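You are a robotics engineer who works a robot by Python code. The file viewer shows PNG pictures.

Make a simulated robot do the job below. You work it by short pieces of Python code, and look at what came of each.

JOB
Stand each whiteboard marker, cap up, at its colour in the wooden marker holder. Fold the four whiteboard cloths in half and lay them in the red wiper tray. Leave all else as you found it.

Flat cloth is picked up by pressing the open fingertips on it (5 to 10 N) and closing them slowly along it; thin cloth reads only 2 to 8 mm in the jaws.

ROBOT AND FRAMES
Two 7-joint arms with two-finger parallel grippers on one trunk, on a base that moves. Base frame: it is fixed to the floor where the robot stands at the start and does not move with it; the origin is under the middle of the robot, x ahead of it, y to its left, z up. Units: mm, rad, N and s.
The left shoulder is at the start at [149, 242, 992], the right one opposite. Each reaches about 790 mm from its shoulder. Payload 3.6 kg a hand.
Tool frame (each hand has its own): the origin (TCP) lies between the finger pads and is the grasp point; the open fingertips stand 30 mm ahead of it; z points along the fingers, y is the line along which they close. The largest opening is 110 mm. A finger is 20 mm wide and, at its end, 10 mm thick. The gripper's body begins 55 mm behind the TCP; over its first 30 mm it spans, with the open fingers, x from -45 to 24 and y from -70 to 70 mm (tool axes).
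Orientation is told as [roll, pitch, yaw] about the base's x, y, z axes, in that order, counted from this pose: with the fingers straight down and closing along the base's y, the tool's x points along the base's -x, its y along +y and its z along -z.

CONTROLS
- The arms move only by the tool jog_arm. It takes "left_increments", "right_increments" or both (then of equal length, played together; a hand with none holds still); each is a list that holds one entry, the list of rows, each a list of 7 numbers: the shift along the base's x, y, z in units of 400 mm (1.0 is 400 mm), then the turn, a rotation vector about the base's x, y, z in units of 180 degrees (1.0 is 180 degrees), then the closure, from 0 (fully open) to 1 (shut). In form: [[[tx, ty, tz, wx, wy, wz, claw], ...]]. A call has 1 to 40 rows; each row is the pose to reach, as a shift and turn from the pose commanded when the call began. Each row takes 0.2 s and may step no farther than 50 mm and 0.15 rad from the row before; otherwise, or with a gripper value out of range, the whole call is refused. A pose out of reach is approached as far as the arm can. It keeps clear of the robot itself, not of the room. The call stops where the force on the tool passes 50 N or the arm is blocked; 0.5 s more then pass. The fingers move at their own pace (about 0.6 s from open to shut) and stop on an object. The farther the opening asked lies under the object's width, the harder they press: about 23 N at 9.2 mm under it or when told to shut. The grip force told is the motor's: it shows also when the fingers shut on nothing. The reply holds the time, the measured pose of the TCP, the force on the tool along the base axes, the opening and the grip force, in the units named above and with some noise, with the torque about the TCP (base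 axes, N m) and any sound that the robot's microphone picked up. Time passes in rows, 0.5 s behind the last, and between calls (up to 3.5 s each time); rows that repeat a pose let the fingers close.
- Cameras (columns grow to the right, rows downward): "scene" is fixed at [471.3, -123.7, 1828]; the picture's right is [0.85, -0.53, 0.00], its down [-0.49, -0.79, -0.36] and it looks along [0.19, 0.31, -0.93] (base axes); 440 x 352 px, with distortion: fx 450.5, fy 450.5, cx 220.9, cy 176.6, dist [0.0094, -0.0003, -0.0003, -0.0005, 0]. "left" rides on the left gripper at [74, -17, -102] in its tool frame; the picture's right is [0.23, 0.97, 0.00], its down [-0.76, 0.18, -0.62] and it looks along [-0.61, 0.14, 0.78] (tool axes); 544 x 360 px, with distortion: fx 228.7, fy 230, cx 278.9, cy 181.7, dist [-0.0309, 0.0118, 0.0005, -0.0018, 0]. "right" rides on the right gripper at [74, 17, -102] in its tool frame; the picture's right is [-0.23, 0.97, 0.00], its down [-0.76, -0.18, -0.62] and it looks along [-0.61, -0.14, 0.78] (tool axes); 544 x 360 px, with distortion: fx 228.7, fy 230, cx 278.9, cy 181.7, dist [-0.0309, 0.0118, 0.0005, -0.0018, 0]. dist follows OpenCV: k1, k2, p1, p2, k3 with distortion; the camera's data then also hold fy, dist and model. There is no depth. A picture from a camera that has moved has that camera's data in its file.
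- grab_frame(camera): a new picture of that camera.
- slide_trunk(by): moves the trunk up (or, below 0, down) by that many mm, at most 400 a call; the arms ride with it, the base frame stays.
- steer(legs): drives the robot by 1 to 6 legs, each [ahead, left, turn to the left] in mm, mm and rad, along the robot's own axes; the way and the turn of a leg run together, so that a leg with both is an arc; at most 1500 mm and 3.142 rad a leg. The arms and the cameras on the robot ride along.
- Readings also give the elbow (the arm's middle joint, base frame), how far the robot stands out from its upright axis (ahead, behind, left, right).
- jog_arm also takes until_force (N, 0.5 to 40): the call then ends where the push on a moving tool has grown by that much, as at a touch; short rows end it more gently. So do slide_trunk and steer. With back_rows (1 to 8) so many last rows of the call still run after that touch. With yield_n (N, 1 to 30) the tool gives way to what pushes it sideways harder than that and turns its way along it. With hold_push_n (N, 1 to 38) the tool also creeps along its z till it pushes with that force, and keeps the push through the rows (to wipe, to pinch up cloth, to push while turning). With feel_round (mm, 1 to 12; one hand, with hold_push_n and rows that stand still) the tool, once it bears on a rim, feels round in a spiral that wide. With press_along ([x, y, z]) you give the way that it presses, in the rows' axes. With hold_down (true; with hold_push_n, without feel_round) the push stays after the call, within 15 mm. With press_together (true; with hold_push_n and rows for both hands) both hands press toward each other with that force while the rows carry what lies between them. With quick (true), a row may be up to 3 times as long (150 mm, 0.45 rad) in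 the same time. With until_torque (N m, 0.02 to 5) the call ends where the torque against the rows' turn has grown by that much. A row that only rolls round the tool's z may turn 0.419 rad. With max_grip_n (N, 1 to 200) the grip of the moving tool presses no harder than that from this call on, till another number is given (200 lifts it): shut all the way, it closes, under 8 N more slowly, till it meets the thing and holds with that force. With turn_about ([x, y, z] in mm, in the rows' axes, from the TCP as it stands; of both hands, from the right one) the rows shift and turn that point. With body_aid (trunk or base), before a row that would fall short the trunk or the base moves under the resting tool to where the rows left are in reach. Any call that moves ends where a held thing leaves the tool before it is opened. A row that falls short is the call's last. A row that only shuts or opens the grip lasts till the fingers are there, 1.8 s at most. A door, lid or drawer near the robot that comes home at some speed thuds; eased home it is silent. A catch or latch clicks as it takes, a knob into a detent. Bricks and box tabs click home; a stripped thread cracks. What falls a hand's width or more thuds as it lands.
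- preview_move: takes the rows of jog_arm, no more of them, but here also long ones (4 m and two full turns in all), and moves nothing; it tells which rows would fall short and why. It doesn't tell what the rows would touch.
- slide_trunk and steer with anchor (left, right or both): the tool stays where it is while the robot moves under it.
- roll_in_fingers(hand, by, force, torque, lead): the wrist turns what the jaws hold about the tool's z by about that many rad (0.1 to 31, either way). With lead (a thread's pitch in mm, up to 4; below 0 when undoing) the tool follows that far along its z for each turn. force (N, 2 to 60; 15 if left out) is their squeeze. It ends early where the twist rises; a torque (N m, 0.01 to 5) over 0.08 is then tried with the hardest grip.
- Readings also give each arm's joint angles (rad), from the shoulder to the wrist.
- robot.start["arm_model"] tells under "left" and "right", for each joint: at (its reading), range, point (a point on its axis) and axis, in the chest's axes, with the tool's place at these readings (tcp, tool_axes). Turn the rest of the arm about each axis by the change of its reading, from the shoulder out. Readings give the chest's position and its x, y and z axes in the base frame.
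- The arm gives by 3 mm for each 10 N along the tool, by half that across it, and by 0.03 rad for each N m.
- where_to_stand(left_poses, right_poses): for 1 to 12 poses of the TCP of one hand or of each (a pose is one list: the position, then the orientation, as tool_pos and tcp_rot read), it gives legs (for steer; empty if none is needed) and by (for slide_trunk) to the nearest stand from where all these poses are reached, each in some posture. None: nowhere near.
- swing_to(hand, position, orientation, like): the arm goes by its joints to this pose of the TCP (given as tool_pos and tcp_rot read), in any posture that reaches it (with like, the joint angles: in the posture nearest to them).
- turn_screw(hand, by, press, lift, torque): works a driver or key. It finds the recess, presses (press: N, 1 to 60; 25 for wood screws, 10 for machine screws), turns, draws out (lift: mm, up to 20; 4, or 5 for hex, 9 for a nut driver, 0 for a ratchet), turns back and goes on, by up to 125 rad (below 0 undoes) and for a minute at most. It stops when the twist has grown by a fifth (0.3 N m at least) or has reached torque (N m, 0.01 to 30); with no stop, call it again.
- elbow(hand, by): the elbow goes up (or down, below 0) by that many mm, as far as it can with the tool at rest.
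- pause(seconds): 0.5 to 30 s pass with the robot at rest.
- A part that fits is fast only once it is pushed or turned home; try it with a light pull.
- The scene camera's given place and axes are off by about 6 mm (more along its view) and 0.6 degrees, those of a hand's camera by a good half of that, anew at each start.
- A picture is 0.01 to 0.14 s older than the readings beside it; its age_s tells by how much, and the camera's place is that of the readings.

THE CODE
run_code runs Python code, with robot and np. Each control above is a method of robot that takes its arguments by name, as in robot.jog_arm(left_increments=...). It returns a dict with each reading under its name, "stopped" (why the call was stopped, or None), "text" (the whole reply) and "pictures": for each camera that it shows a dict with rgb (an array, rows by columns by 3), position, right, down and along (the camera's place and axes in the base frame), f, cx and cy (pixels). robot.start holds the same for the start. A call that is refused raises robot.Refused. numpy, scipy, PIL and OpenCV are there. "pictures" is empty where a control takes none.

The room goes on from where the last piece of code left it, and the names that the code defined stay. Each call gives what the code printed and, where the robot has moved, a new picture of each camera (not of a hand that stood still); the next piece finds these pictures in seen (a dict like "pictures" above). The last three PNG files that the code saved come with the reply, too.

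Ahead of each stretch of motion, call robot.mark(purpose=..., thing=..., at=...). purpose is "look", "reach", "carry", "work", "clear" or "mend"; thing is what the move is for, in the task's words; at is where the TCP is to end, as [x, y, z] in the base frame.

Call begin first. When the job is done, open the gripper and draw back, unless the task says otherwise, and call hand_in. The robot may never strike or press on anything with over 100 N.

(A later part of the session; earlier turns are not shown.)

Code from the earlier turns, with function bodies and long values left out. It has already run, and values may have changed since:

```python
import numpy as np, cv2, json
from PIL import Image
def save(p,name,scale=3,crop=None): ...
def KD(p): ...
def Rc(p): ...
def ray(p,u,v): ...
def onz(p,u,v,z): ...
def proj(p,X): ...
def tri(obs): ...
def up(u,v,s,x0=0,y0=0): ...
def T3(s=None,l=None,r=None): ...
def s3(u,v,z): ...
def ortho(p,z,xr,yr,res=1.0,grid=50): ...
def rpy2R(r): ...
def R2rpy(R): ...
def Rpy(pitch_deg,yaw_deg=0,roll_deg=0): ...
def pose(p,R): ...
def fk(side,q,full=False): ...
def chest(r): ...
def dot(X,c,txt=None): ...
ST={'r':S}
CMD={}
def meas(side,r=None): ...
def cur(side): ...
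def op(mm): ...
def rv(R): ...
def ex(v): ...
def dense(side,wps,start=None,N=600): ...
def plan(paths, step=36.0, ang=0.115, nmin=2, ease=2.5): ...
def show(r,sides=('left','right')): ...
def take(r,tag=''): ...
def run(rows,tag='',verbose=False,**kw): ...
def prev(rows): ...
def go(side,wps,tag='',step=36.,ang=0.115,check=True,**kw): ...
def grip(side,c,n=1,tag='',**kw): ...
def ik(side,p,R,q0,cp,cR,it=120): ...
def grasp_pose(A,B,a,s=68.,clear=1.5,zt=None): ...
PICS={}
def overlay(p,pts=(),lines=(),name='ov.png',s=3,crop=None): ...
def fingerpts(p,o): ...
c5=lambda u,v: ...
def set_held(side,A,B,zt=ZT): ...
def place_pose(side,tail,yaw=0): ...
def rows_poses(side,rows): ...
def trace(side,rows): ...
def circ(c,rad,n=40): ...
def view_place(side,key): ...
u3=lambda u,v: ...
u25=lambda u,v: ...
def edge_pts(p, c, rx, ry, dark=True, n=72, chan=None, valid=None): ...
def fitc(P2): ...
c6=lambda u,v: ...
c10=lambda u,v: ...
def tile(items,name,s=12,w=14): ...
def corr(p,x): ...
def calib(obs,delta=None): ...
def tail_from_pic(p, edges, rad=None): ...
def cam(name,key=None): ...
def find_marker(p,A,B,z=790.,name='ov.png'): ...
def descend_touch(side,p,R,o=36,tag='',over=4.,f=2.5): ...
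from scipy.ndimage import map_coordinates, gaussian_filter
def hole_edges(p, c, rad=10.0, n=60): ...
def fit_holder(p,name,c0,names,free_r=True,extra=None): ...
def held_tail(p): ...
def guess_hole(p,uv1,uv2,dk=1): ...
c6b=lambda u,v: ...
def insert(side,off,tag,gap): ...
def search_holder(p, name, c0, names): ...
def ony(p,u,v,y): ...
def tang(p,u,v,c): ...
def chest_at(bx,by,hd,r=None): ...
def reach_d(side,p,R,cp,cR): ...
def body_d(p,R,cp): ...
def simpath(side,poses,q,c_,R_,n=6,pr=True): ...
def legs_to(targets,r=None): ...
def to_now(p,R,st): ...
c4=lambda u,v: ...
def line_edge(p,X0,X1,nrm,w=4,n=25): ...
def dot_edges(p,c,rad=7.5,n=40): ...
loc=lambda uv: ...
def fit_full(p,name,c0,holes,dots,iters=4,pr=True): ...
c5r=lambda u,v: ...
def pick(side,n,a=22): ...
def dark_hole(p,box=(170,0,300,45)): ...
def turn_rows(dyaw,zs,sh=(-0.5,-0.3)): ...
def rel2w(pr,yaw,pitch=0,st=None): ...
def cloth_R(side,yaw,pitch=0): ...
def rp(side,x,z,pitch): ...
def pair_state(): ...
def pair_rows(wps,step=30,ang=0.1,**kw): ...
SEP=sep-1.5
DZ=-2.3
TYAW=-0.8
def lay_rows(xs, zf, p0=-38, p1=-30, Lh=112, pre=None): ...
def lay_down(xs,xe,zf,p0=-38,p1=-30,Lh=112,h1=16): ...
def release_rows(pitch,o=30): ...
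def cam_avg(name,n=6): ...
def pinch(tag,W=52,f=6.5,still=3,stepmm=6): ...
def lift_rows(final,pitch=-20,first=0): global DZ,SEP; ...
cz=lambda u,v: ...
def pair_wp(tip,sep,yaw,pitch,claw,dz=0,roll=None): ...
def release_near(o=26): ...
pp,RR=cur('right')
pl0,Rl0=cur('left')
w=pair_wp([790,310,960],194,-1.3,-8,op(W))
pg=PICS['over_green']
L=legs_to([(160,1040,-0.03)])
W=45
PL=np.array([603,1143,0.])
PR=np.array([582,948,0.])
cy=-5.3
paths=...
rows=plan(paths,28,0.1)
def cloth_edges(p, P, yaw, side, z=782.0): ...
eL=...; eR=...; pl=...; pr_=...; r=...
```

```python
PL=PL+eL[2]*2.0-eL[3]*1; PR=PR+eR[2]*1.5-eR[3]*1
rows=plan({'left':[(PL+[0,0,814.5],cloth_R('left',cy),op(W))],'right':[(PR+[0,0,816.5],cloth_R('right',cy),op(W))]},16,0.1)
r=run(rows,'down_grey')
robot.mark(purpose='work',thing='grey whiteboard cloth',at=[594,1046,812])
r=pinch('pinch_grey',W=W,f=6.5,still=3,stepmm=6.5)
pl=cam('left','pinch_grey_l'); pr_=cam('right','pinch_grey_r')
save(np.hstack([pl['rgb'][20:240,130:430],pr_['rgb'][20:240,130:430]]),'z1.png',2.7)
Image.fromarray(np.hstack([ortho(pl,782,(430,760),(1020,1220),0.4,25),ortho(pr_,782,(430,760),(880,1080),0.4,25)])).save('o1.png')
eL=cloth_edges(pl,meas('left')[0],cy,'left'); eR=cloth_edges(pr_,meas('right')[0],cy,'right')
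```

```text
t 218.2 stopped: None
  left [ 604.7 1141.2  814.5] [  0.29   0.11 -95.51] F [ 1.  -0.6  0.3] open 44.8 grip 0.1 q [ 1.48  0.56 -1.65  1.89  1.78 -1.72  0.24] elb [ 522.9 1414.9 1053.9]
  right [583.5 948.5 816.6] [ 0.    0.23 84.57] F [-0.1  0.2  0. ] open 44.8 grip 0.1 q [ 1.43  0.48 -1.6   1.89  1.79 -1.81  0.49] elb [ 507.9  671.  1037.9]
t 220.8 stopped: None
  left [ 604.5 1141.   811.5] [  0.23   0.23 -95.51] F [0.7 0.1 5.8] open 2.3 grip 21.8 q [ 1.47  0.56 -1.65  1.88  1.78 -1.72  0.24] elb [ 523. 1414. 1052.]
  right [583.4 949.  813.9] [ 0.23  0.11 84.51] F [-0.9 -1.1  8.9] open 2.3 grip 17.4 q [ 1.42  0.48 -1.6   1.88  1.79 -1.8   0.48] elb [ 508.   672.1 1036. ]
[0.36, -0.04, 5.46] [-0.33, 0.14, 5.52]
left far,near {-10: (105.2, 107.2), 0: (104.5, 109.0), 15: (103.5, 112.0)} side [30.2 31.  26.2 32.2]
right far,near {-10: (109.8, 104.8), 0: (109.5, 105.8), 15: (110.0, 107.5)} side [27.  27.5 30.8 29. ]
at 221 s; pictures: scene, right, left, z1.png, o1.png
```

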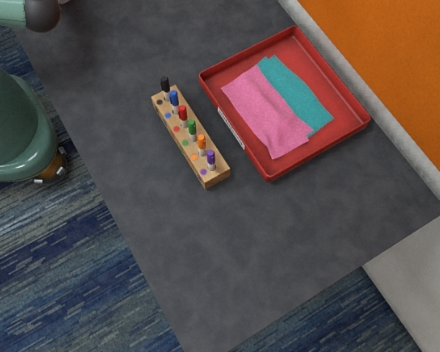

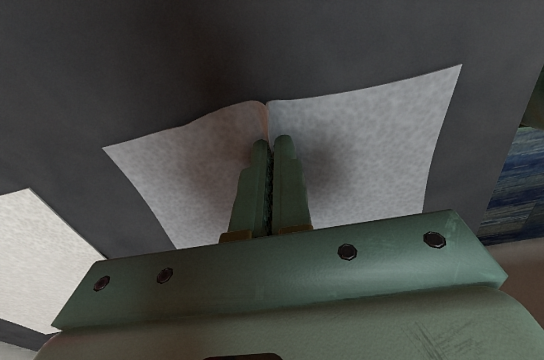

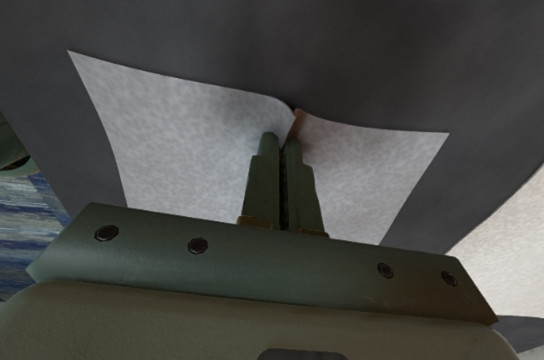

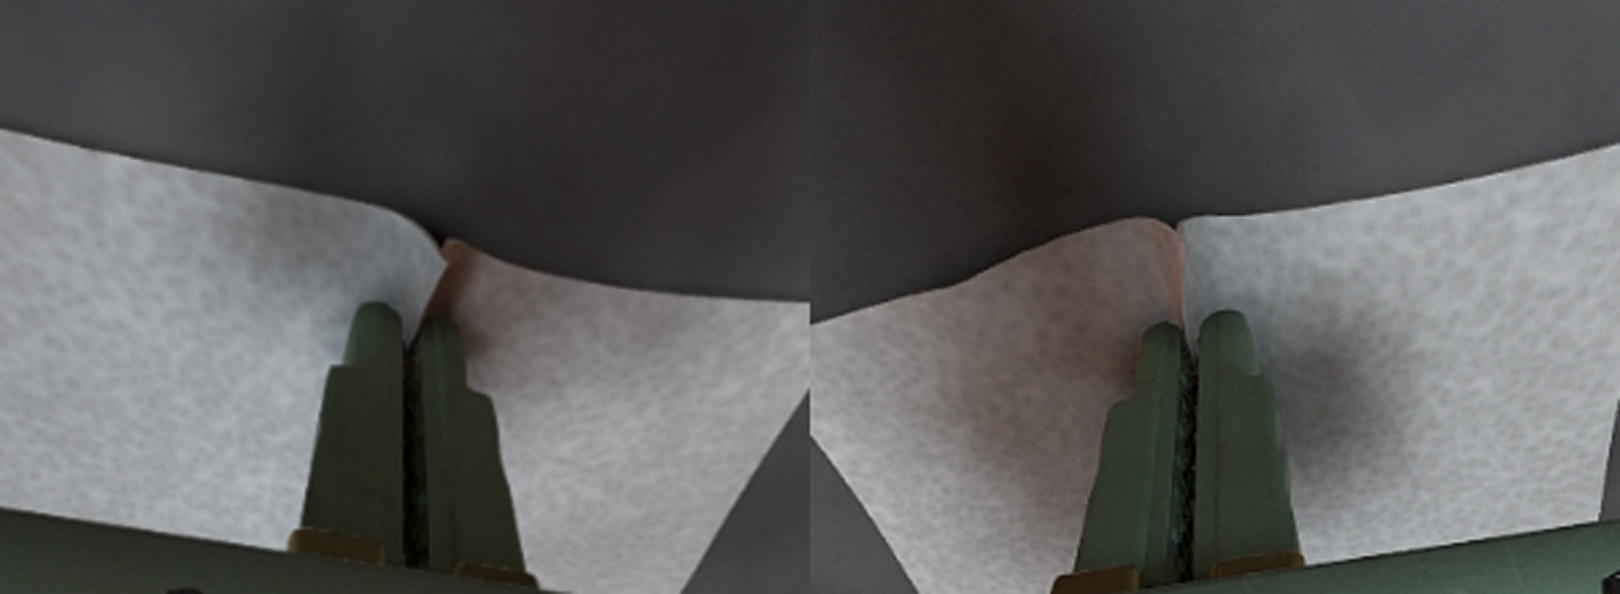

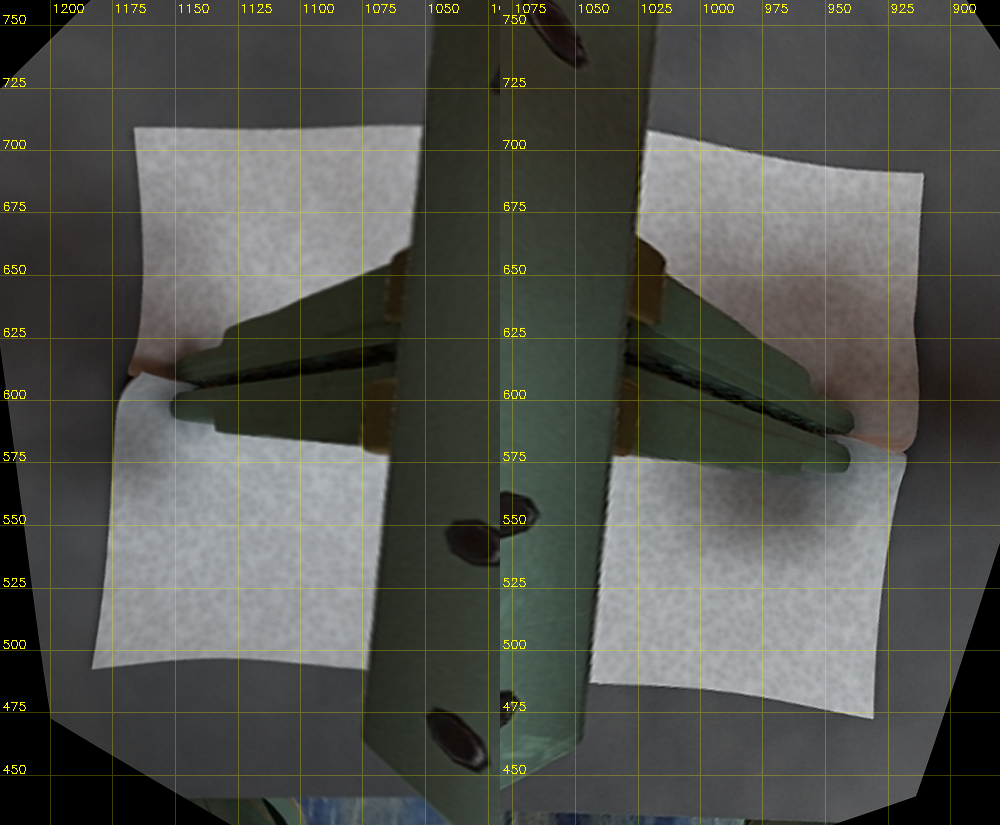

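```python
robot.mark(purpose='carry',thing='grey whiteboard cloth',at=[840,310,842])
rows=lift_rows([826,1022,980],-26)
if prev(rows):
    r=run(rows,'lift_grey'); print([l for l in r['text'].split('\n') if 'reach' in l])
    pl=cam('left','hang_grey_l'); pr_=cam('right','hang_grey_r')
    save(np.hstack([pl['rgb'][0:260,130:430],pr_['rgb'][0:260,130:430]]),'z1.png',2.7)
```

```text
[ 593.95 1045.    812.7 ] 193.15592147278323 -6.271401465672121 -2.3999999999999773
preview {'left': 19, 'right': 19} every row is in reach
t 225.2 stopped: None
  left [ 816.2 1118.6 1002.9] [ 25.61  -0.06 -91.5 ] F [ 0.5 -0.5  0.3] open 2.3 grip 21.7 q [ 1.77  0.34 -1.45  1.33  1.71 -1.74 -0.04] elb [ 557.9 1348.9 1141.3]
  right [ 810.6  925.9 1004.4] [-26.3    0.    88.52] F [ 0.1 -0.2 -0.1] open 2.3 grip 17.5 q [ 1.71  0.34 -1.34  1.34  1.66 -1.81 -0.04] elb [ 540.   712.2 1124.1]
[]
at 225 s; pictures: scene, right, left, z1.png
```

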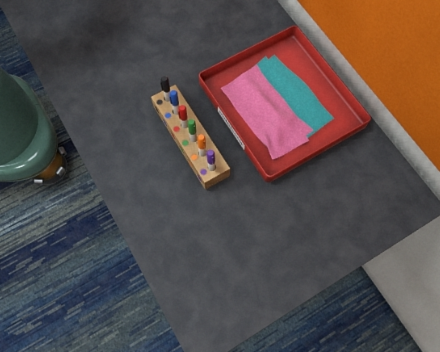

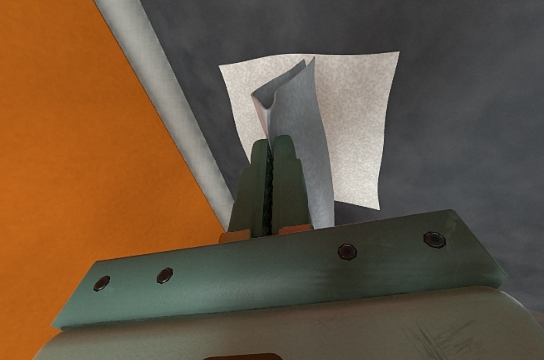

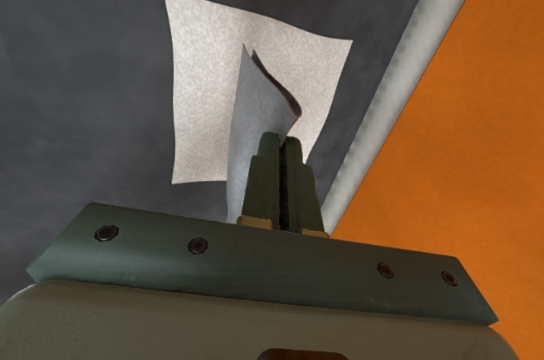

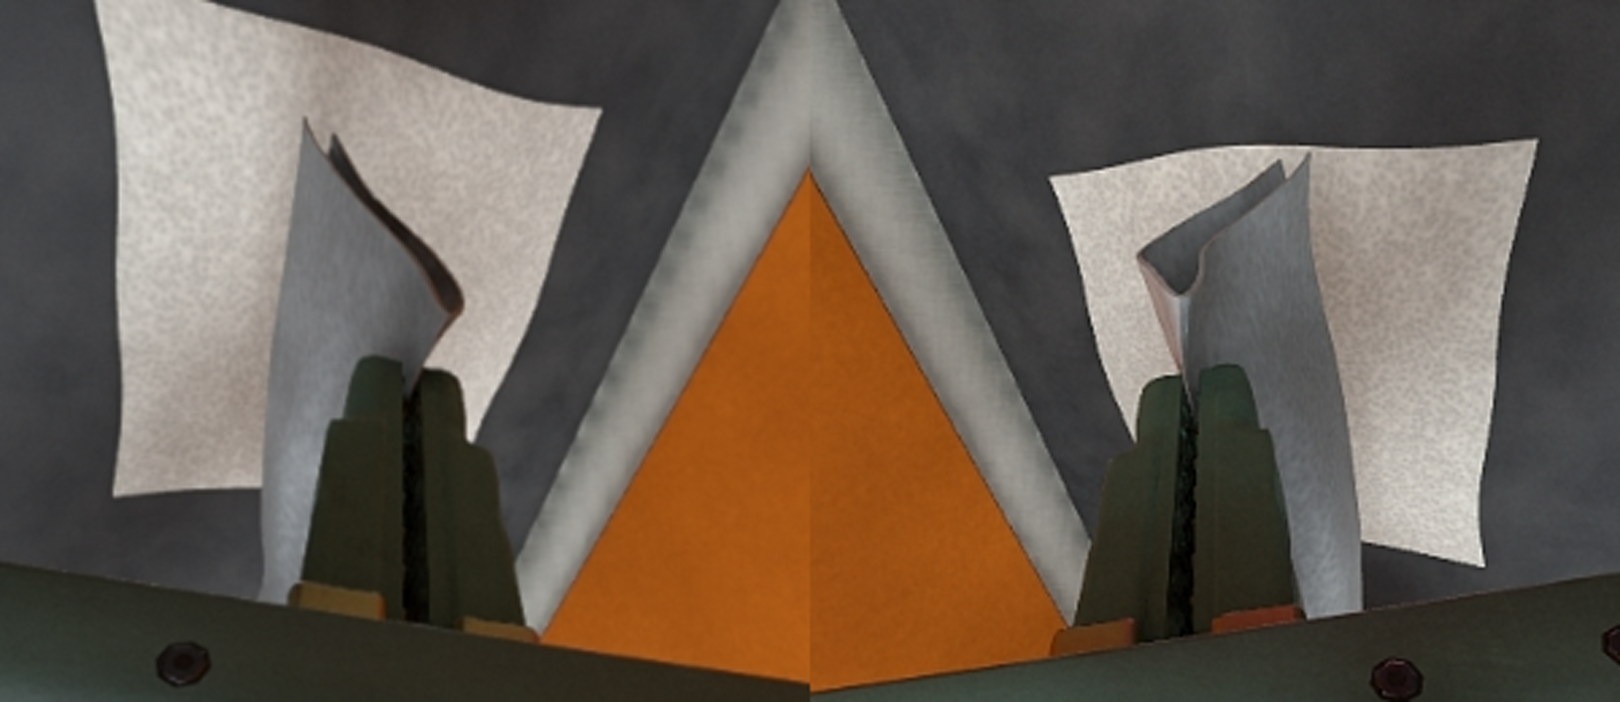

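```python
L=legs_to([(285,312,-0.02)]); print(L)
r=take(robot.steer(legs=L),'drive_tray3'); CMD.clear(); show(r); print(r['robot x, y, heading'],r['chest position'])
TY=312
wps=[pair_wp([984,TY,936],SEP,TYAW,-38,1.0,DZ),pair_wp([956,TY,900],SEP,TYAW,-37,1.0,DZ),pair_wp([898,TY,857],SEP,TYAW,-31,1.0,DZ),pair_wp([843,TY,817],SEP,TYAW,-24,1.0,DZ)]
rows=pair_rows(wps,15,0.08)
if min(r['left_opening'],r['right_opening'])>1.5 and prev(rows):
    r=run(rows,'lay_grey'); print([l for l in r['text'].split('\n') if 'reach' in l])
    pl=cam('left','laid_grey_l'); pr_=cam('right','laid_grey_r')
    save(np.hstack([pl['rgb'][0:260,170:470],pr_['rgb'][0:260,80:380]]),'z1.png',2.7)
    Image.fromarray(np.hstack([ortho(pl,798,(780,1040),(300,480),0.35,20),ortho(pr_,798,(780,1040),(140,320),0.35,20)])).save('o1.png')
```

```text
[[146.72787355279448, -725.9258457102518, 0.009000000000000001]]
t 230.0 stopped: None
  left [ 942.7  387.8 1003.2] [ 25.9   -0.17 -90.58] F [ 0.9 -0.7 -0.2] open 2.3 grip 22.3 q [ 1.77  0.35 -1.45  1.34  1.7  -1.73 -0.04] elb [ 681.  615. 1140.]
  right [ 940.2  195.4 1004.7] [-26.3    0.    89.38] F [ 0.2 -0.3 -0.1] open 2.3 grip 17.2 q [ 1.71  0.34 -1.34  1.34  1.66 -1.81 -0.04] elb [ 672.2  -22.  1124.1]
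[284.2, 300.7, -0.008] [354.4, 299.5, 1138.4]
preview {'left': 18, 'right': 18} every row is in reach
t 234.1 stopped: None
  left [832.2 408.8 843.4] [ 23.78  -0.06 -90.87] F [ 0.7 -0.6  0.1] open 2.3 grip 22.0 q [ 1.49  0.55 -1.6   1.81  1.37 -1.61  0.25] elb [ 649.  677. 1058.]
  right [828.6 216.9 845.5] [-24.01   0.23  89.27] F [ 0.4 -0.1 -0.1] open 2.3 grip 17.3 q [ 1.41  0.43 -1.5   1.75  1.37 -1.74  0.3 ] elb [ 646.   -51.  1034.1]
[]
at 234 s; pictures: scene, right, left, z1.png, o1.png
```

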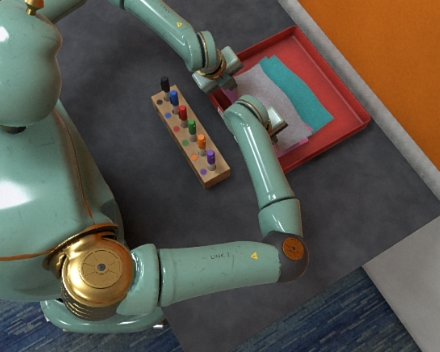

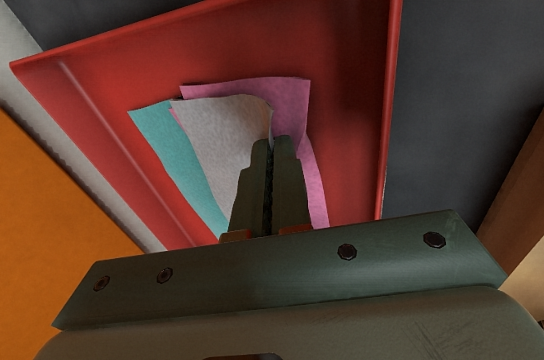

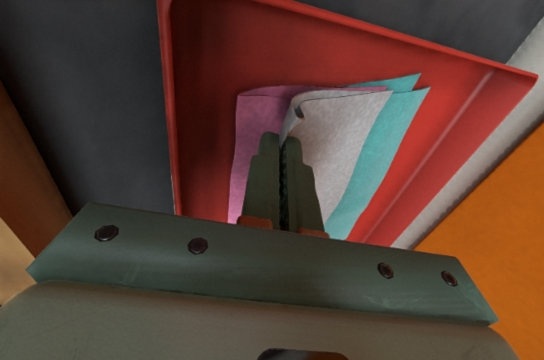

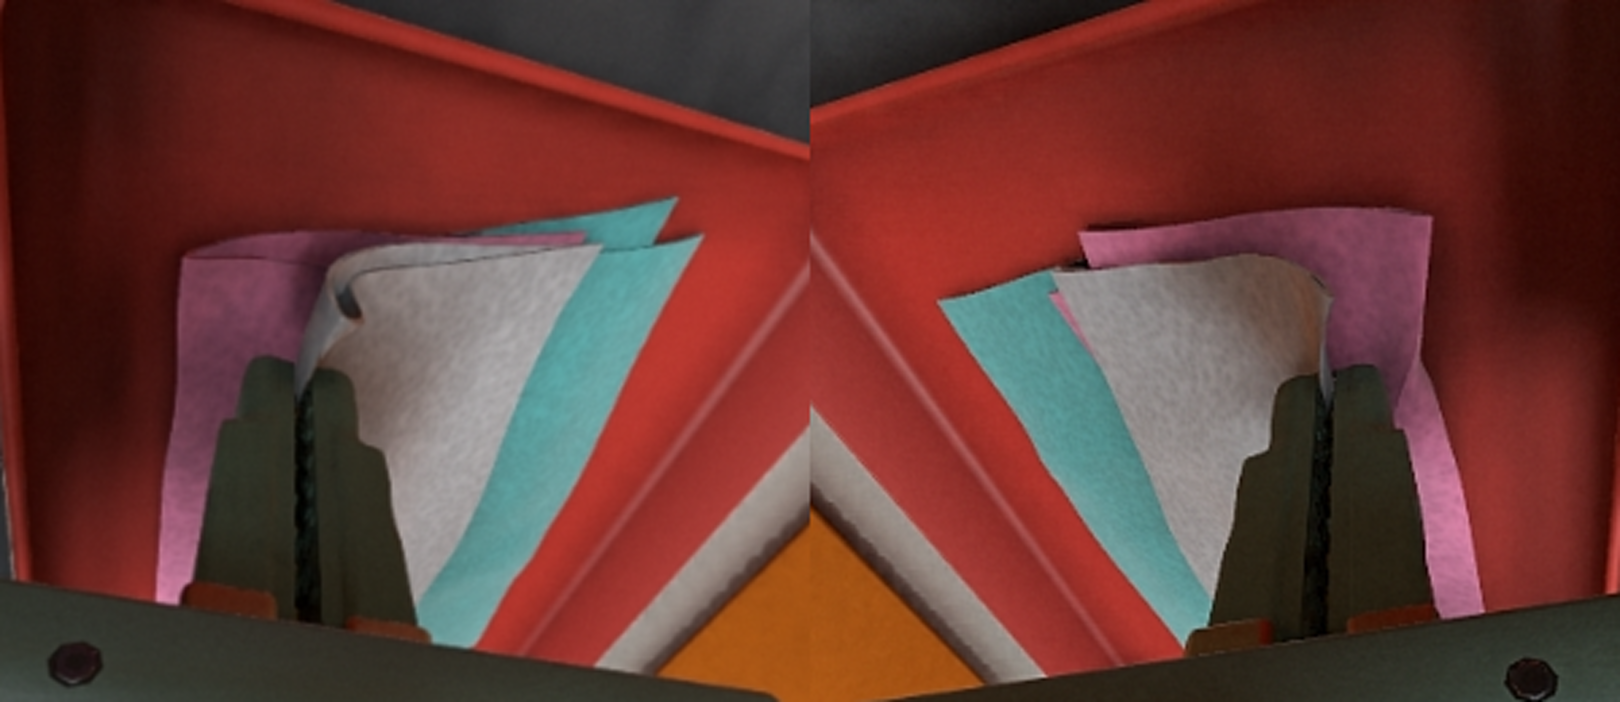

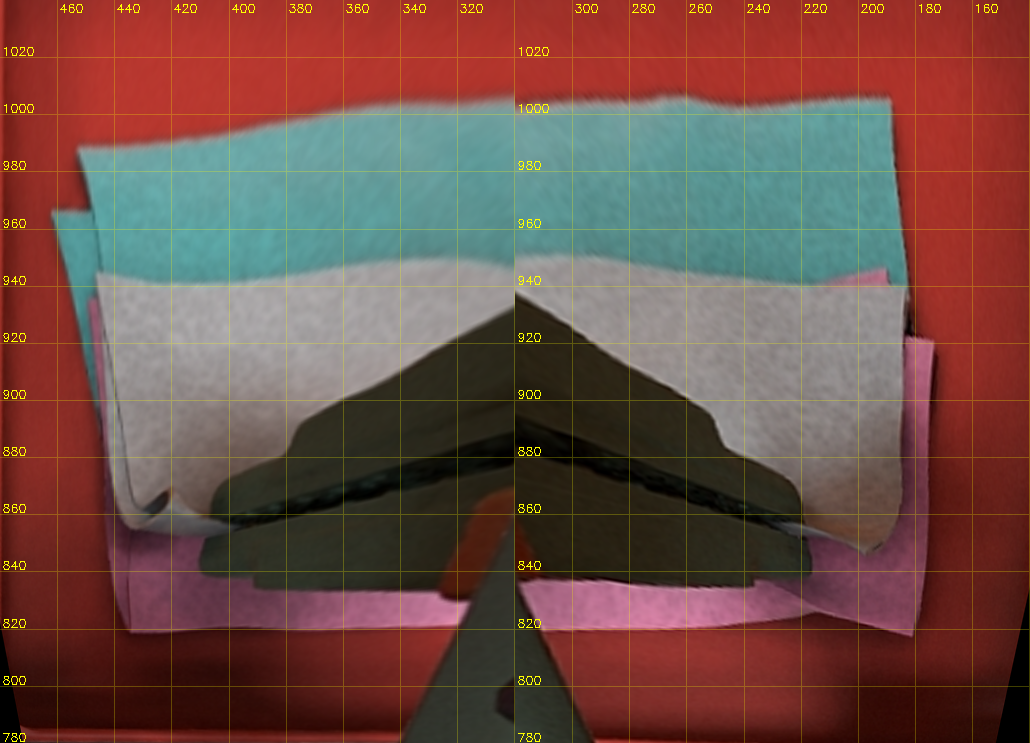

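```python
robot.mark(purpose='clear',thing='grey whiteboard cloth',at=[840,312,945])
rr=release_near(); rows={'left':rr,'right':rr}
if prev(rows):
    r=run(rows,'rel_grey')
    pl=cam('left','rel_grey_l'); pr_=cam('right','rel_grey_r'); ps=cam('scene')
    Image.fromarray(np.hstack([ortho(pl,798,(780,1040),(240,480),0.35,20),ortho(pr_,798,(780,1040),(140,380),0.35,20)])).save('o1.png')
    save(np.hstack([pl['rgb'][0:260,170:470],pr_['rgb'][0:260,80:380]]),'z1.png',2.7)
c_,R_=chest_at(285,985,0.07)
for s,P in (('left',[912,1140]),('right',[899,945])):
    for z,pt in ((812,0),(915,0),(1000,-20)): print(s,z,reach_d(s,np.r_[P,z],cloth_R(s,-4,pt),c_,R_).round())
```

```text
preview {'left': 8, 'right': 8} every row is in reach
t 236.4 stopped: None
  left [835.5 407.8 943. ] [ 24.01   0.11 -90.99] F [ 1.  -0.4  0.1] open 45.6 grip 0.1 q [ 1.69  0.57 -1.54  1.87  1.65 -1.77  0.29] elb [ 655.9  680.2 1116. ]
  right [833.4 217.1 945.6] [-23.89   0.11  89.5 ] F [ 0.2 -0.3  0. ] open 46.0 grip 0.0 q [ 1.62  0.45 -1.45  1.8   1.66 -1.9   0.36] elb [ 659.9  -54.1 1098.2]
left 812 577.0
left 915 562.0
left 1000 499.0
right 812 562.0
right 915 547.0
right 1000 490.0
at 236 s; pictures: scene, right, left, o1.png, z1.png
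```

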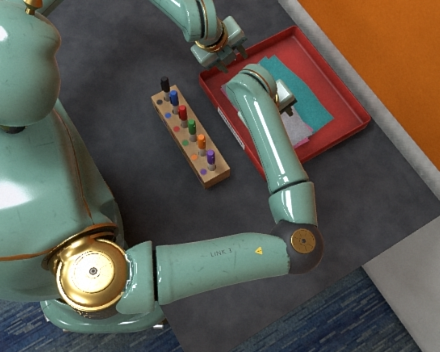

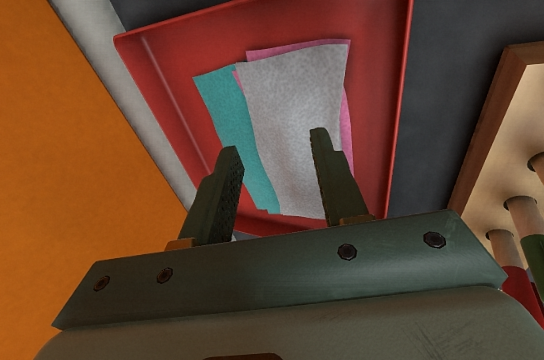

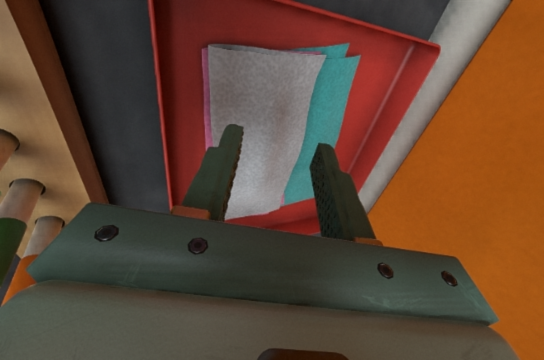

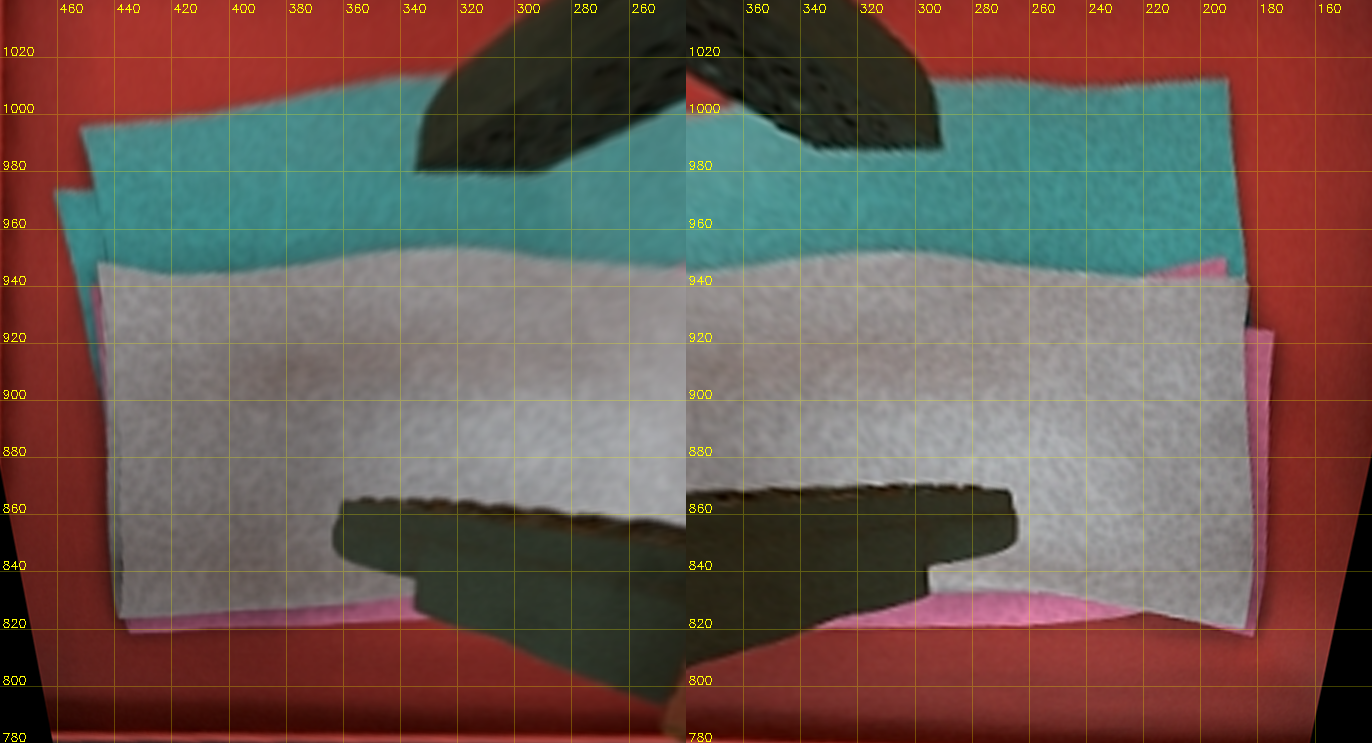

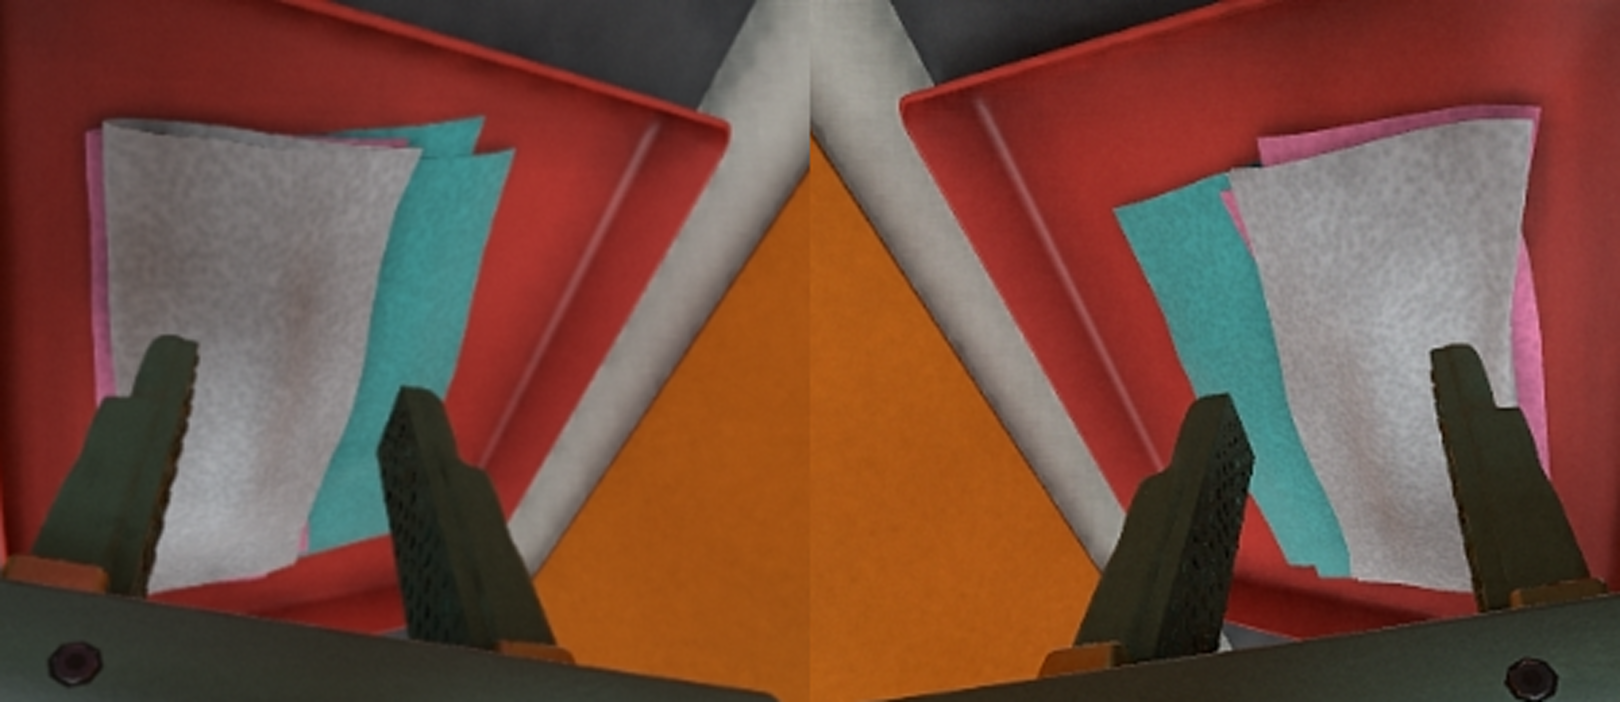

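```python
robot.mark(purpose='reach',thing='white whiteboard cloth',at=[906,1043,812])
L=legs_to([(294,975,0.06)]); print(L)
r=take(robot.steer(legs=L),'drive_white'); CMD.clear(); show(r); print(r['robot x, y, heading'],r['chest position'])
PL=np.array([913,1140,0.]); PR=np.array([898,942,0.]); cy=-4.0
paths={'left':[(PL+[0,0,834],cloth_R('left',cy),op(W))],'right':[(PR+[0,0,834],cloth_R('right',cy),op(W))]}
rows=plan(paths,28,0.1)
if not r['stopped'] and prev(rows):
    r=run(rows,'hover_white'); print([l for l in r['text'].split('\n') if 'reach' in l])
    pl=cam('left','hover_white_l'); pr_=cam('right','hover_white_r')
    Image.fromarray(np.hstack([ortho(pl,782,(740,1070),(1020,1220),0.4,25),ortho(pr_,782,(740,1070),(880,1080),0.4,25)])).save('o1.png')
    eL=cloth_edges(pl,PL,cy,'left'); eR=cloth_edges(pr_,PR,cy,'right'); print(eL[:2],eR[:2])
```

```text
[[27.331778222131874, 673.947167794698, 0.068]]
t 240.4 stopped: None
  left [ 839.2 1116.3  943.5] [ 24.12   0.11 -86.8 ] F [ 0.4 -0.7  0.3] open 45.6 grip 0.1 q [ 1.69  0.57 -1.54  1.87  1.65 -1.77  0.29] elb [ 640.1 1374.7 1116. ]
  right [850.6 925.1 946.1] [-24.01   0.11  93.62] F [ 0.3 -0.4  0. ] open 46.0 grip 0.1 q [ 1.62  0.45 -1.45  1.8   1.66 -1.9   0.36] elb [ 697.1  642.1 1098.1]
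[297.0, 970.9, 0.057] [366.4, 972.5, 1139.3]
preview {'left': 7, 'right': 7} every row is in reach
t 242.2 stopped: None
  left [ 912.6 1141.3  833.3] [ -0.23  -0.29 -93.79] F [ 0.7 -0.7  0.2] open 45.6 grip 0.1 q [ 1.51  0.27 -1.47  0.97  1.9  -1.76 -0.45] elb [ 667. 1290. 1062.]
  right [897.9 942.3 833.2] [ 0.    0.   86.12] F [-0.1 -0.1  0.1] open 46.0 grip 0.2 q [ 1.47  0.15 -1.42  1.03  1.84 -1.83 -0.01] elb [ 701.1  731.1 1049.9]
[]
left far,near {-10: (119.5, 128.5), 0: (119.0, 130.2), 15: (118.5, 132.8)} side [26.5 27.8 25.5 27.2]
right far,near {-10: (125.8, 127.2), 0: (125.8, 129.0), 15: (126.2, 130.8)} side [26.2 30.  34.  30.2]
(np.float64(-5.75), np.float64(26.75)) (np.float64(-1.5416666666666667), np.float64(30.125))
at 242 s; pictures: scene, right, left, o1.png
```

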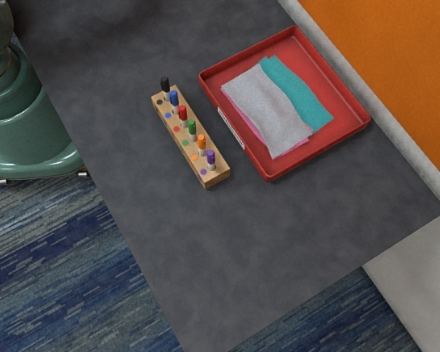

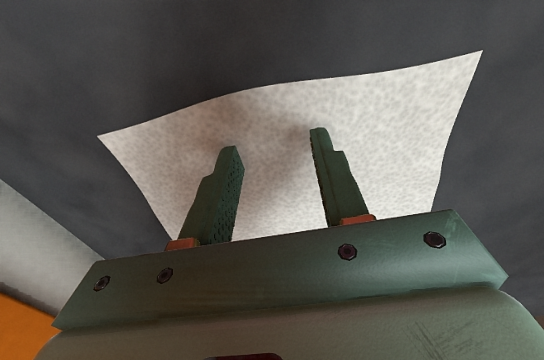

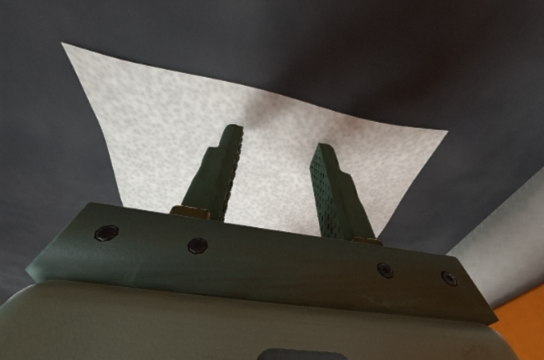

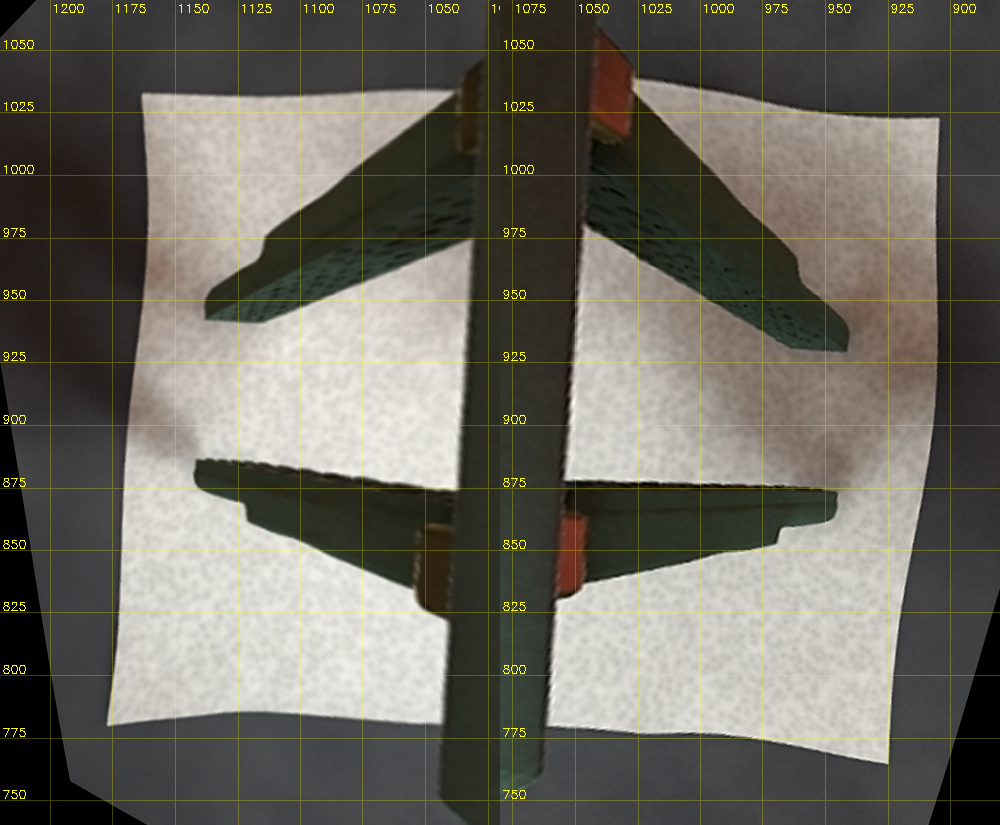

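```python
PL=PL+eL[2]*(-4.4)-eL[3]*3; PR=PR+eR[2]*(-2.0)
rows=plan({'left':[(PL+[0,0,814.5],cloth_R('left',cy),op(W))],'right':[(PR+[0,0,817],cloth_R('right',cy),op(W))]},16,0.1)
r=run(rows,'down_white')
robot.mark(purpose='work',thing='white whiteboard cloth',at=[902,1040,812])
r=pinch('pinch_white',W=W,f=6.5,still=3,stepmm=6.5)
pl=cam('left','pinch_white_l'); pr_=cam('right','pinch_white_r')
save(np.hstack([pl['rgb'][20:240,130:430],pr_['rgb'][20:240,130:430]]),'z1.png',2.7)
Image.fromarray(np.hstack([ortho(pl,782,(740,1070),(1020,1220),0.4,25),ortho(pr_,782,(740,1070),(880,1080),0.4,25)])).save('o1.png')
eL=cloth_edges(pl,meas('left')[0],cy,'left'); eR=cloth_edges(pr_,meas('right')[0],cy,'right')
```

```text
t 243.2 stopped: None
  left [ 908.6 1138.2  814.6] [ -0.11  -0.23 -93.79] F [ 0.9 -0.8  0. ] open 45.6 grip 0.0 q [ 1.48  0.27 -1.48  0.97  1.86 -1.72 -0.46] elb [ 664.9 1287.9 1052. ]
  right [896.5 942.4 816.6] [-0.11  0.11 86.12] F [-0.2 -0.1  0.2] open 46.0 grip 0.1 q [ 1.44  0.15 -1.42  1.01  1.8  -1.79 -0.03] elb [ 698.8  733.2 1040.9]
t 250.7 stopped: None
  left [ 908.1 1137.4  811.8] [ -0.11   0.17 -94.02] F [0.8 0.1 4.7] open 2.7 grip 7.8 q [ 1.48  0.26 -1.48  0.96  1.85 -1.72 -0.47] elb [ 665.1 1285.  1050. ]
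  right [895.3 943.4 814.6] [ 0.   -0.06 86.23] F [-2.1  0.9  7.2] open 2.7 grip 6.3 q [ 1.44  0.14 -1.42  1.    1.8  -1.79 -0.04] elb [ 698.1  734.  1039. ]
[0.31, -0.03, 6.31] [-1.78, 0.62, 6.25]
left far,near {-10: (106.8, 108.5), 0: (106.0, 110.2), 15: (105.8, 113.2)} side [28.5 29.8 26.8 30.8]
right far,near {-10: (110.5, 106.2), 0: (110.2, 107.2), 15: (110.8, 108.8)} side [28.  28.2 33.5 30.5]
at 251 s; pictures: scene, right, left, z1.png, o1.png
```

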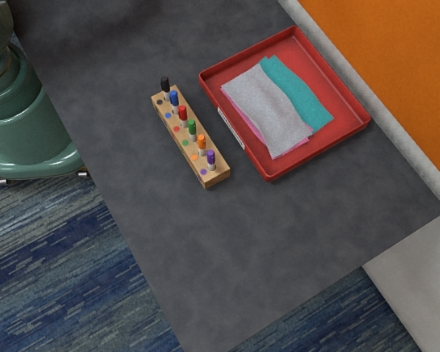

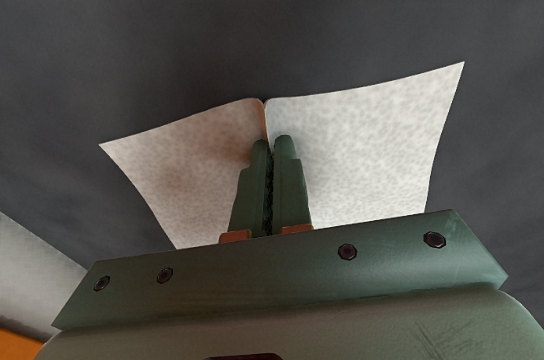

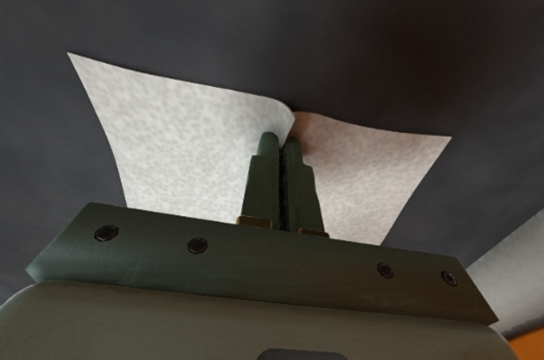

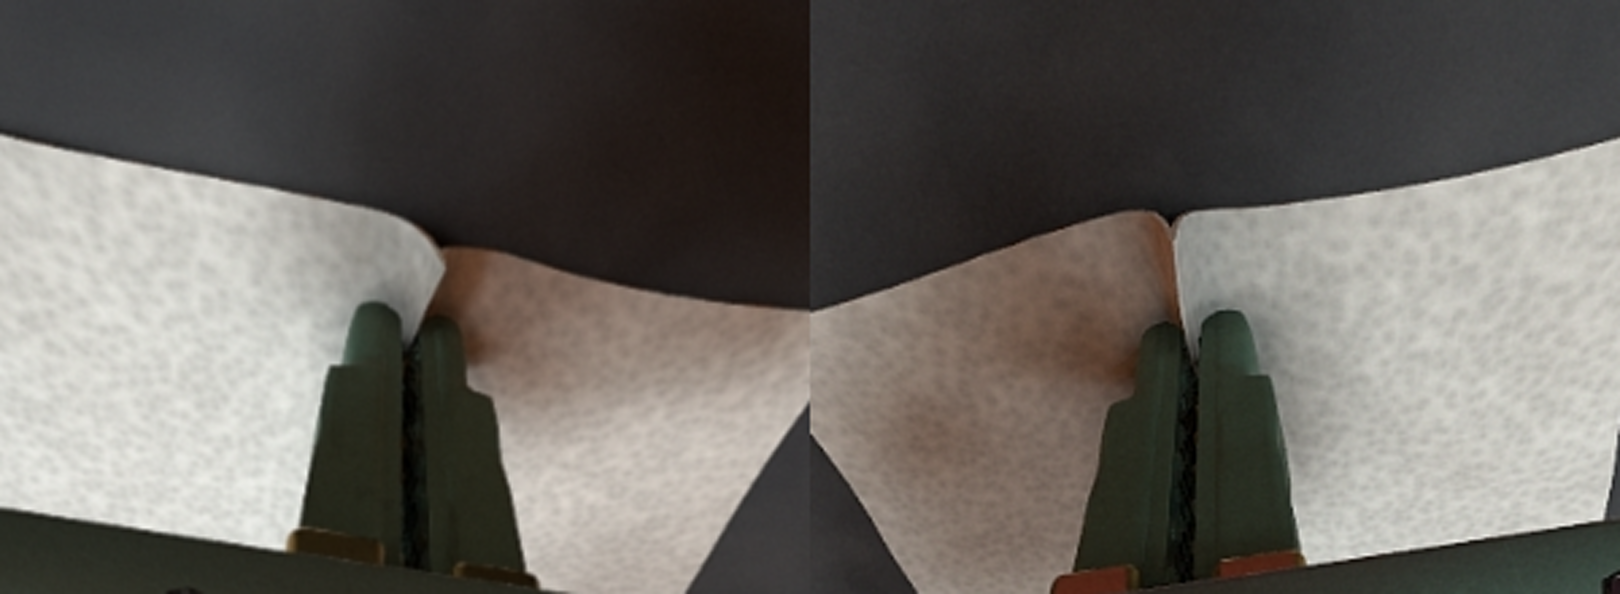

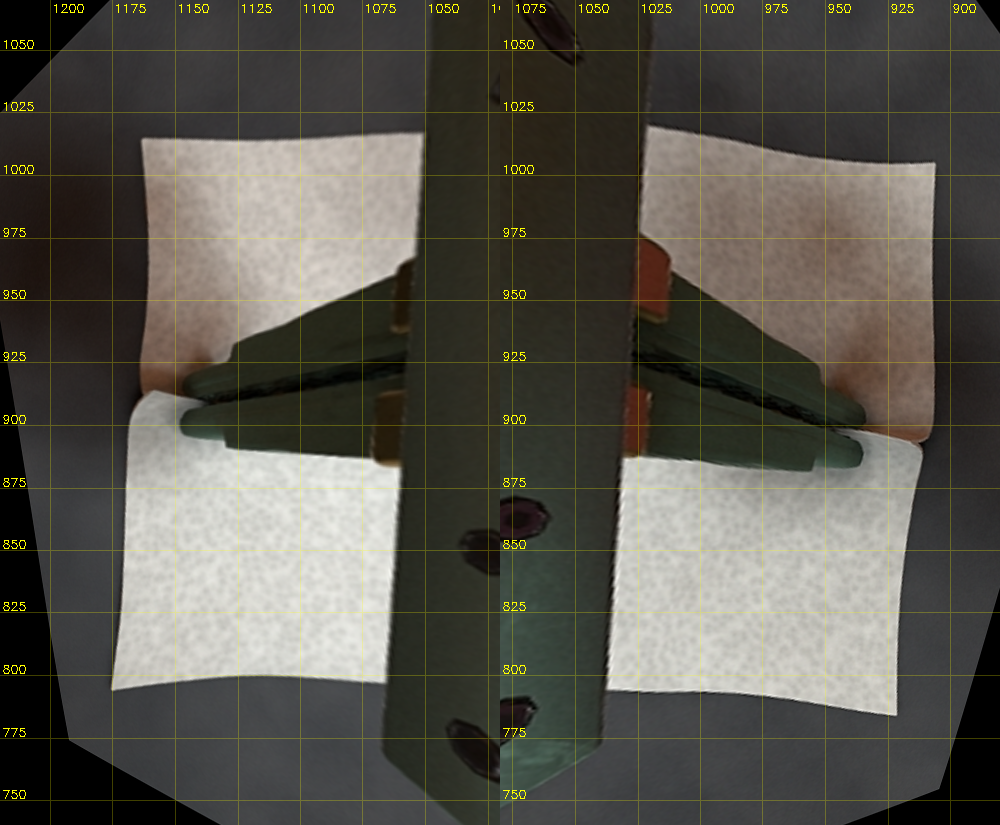

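```python
robot.mark(purpose='carry',thing='white whiteboard cloth',at=[938,312,840])
rows=lift_rows([985,1012,978],-28)
if prev(rows):
    r=run(rows,'lift_white'); print([l for l in r['text'].split('\n') if 'reach' in l])
    pl=cam('left','hang_white_l'); pr_=cam('right','hang_white_r')
    save(np.hstack([pl['rgb'][0:260,130:430],pr_['rgb'][0:260,130:430]]),'z1.png',2.7)
```

```text
[ 901.7 1040.4  813.2] 194.4218094762006 -3.7748687506921117 -2.800000000000068
preview {'left': 15, 'right': 15} every row is in reach
t 254.2 stopped: None
  left [ 966.1 1108.2 1000.5] [ 27.9   -0.4  -86.69] F [ 0.8 -0.8 -0.1] open 2.7 grip 8.3 q [ 1.75  0.32 -1.43  1.26  1.63 -1.68 -0.12] elb [ 671.  1305.8 1133.9]
  right [ 977.4  914.1 1002.9] [-27.9    0.    93.11] F [ 0.2 -0.2 -0.2] open 2.7 grip 6.8 q [ 1.68  0.29 -1.3   1.25  1.58 -1.78 -0.1 ] elb [ 709.1  687.9 1117. ]
[]
at 254 s; pictures: scene, right, left, z1.png
```

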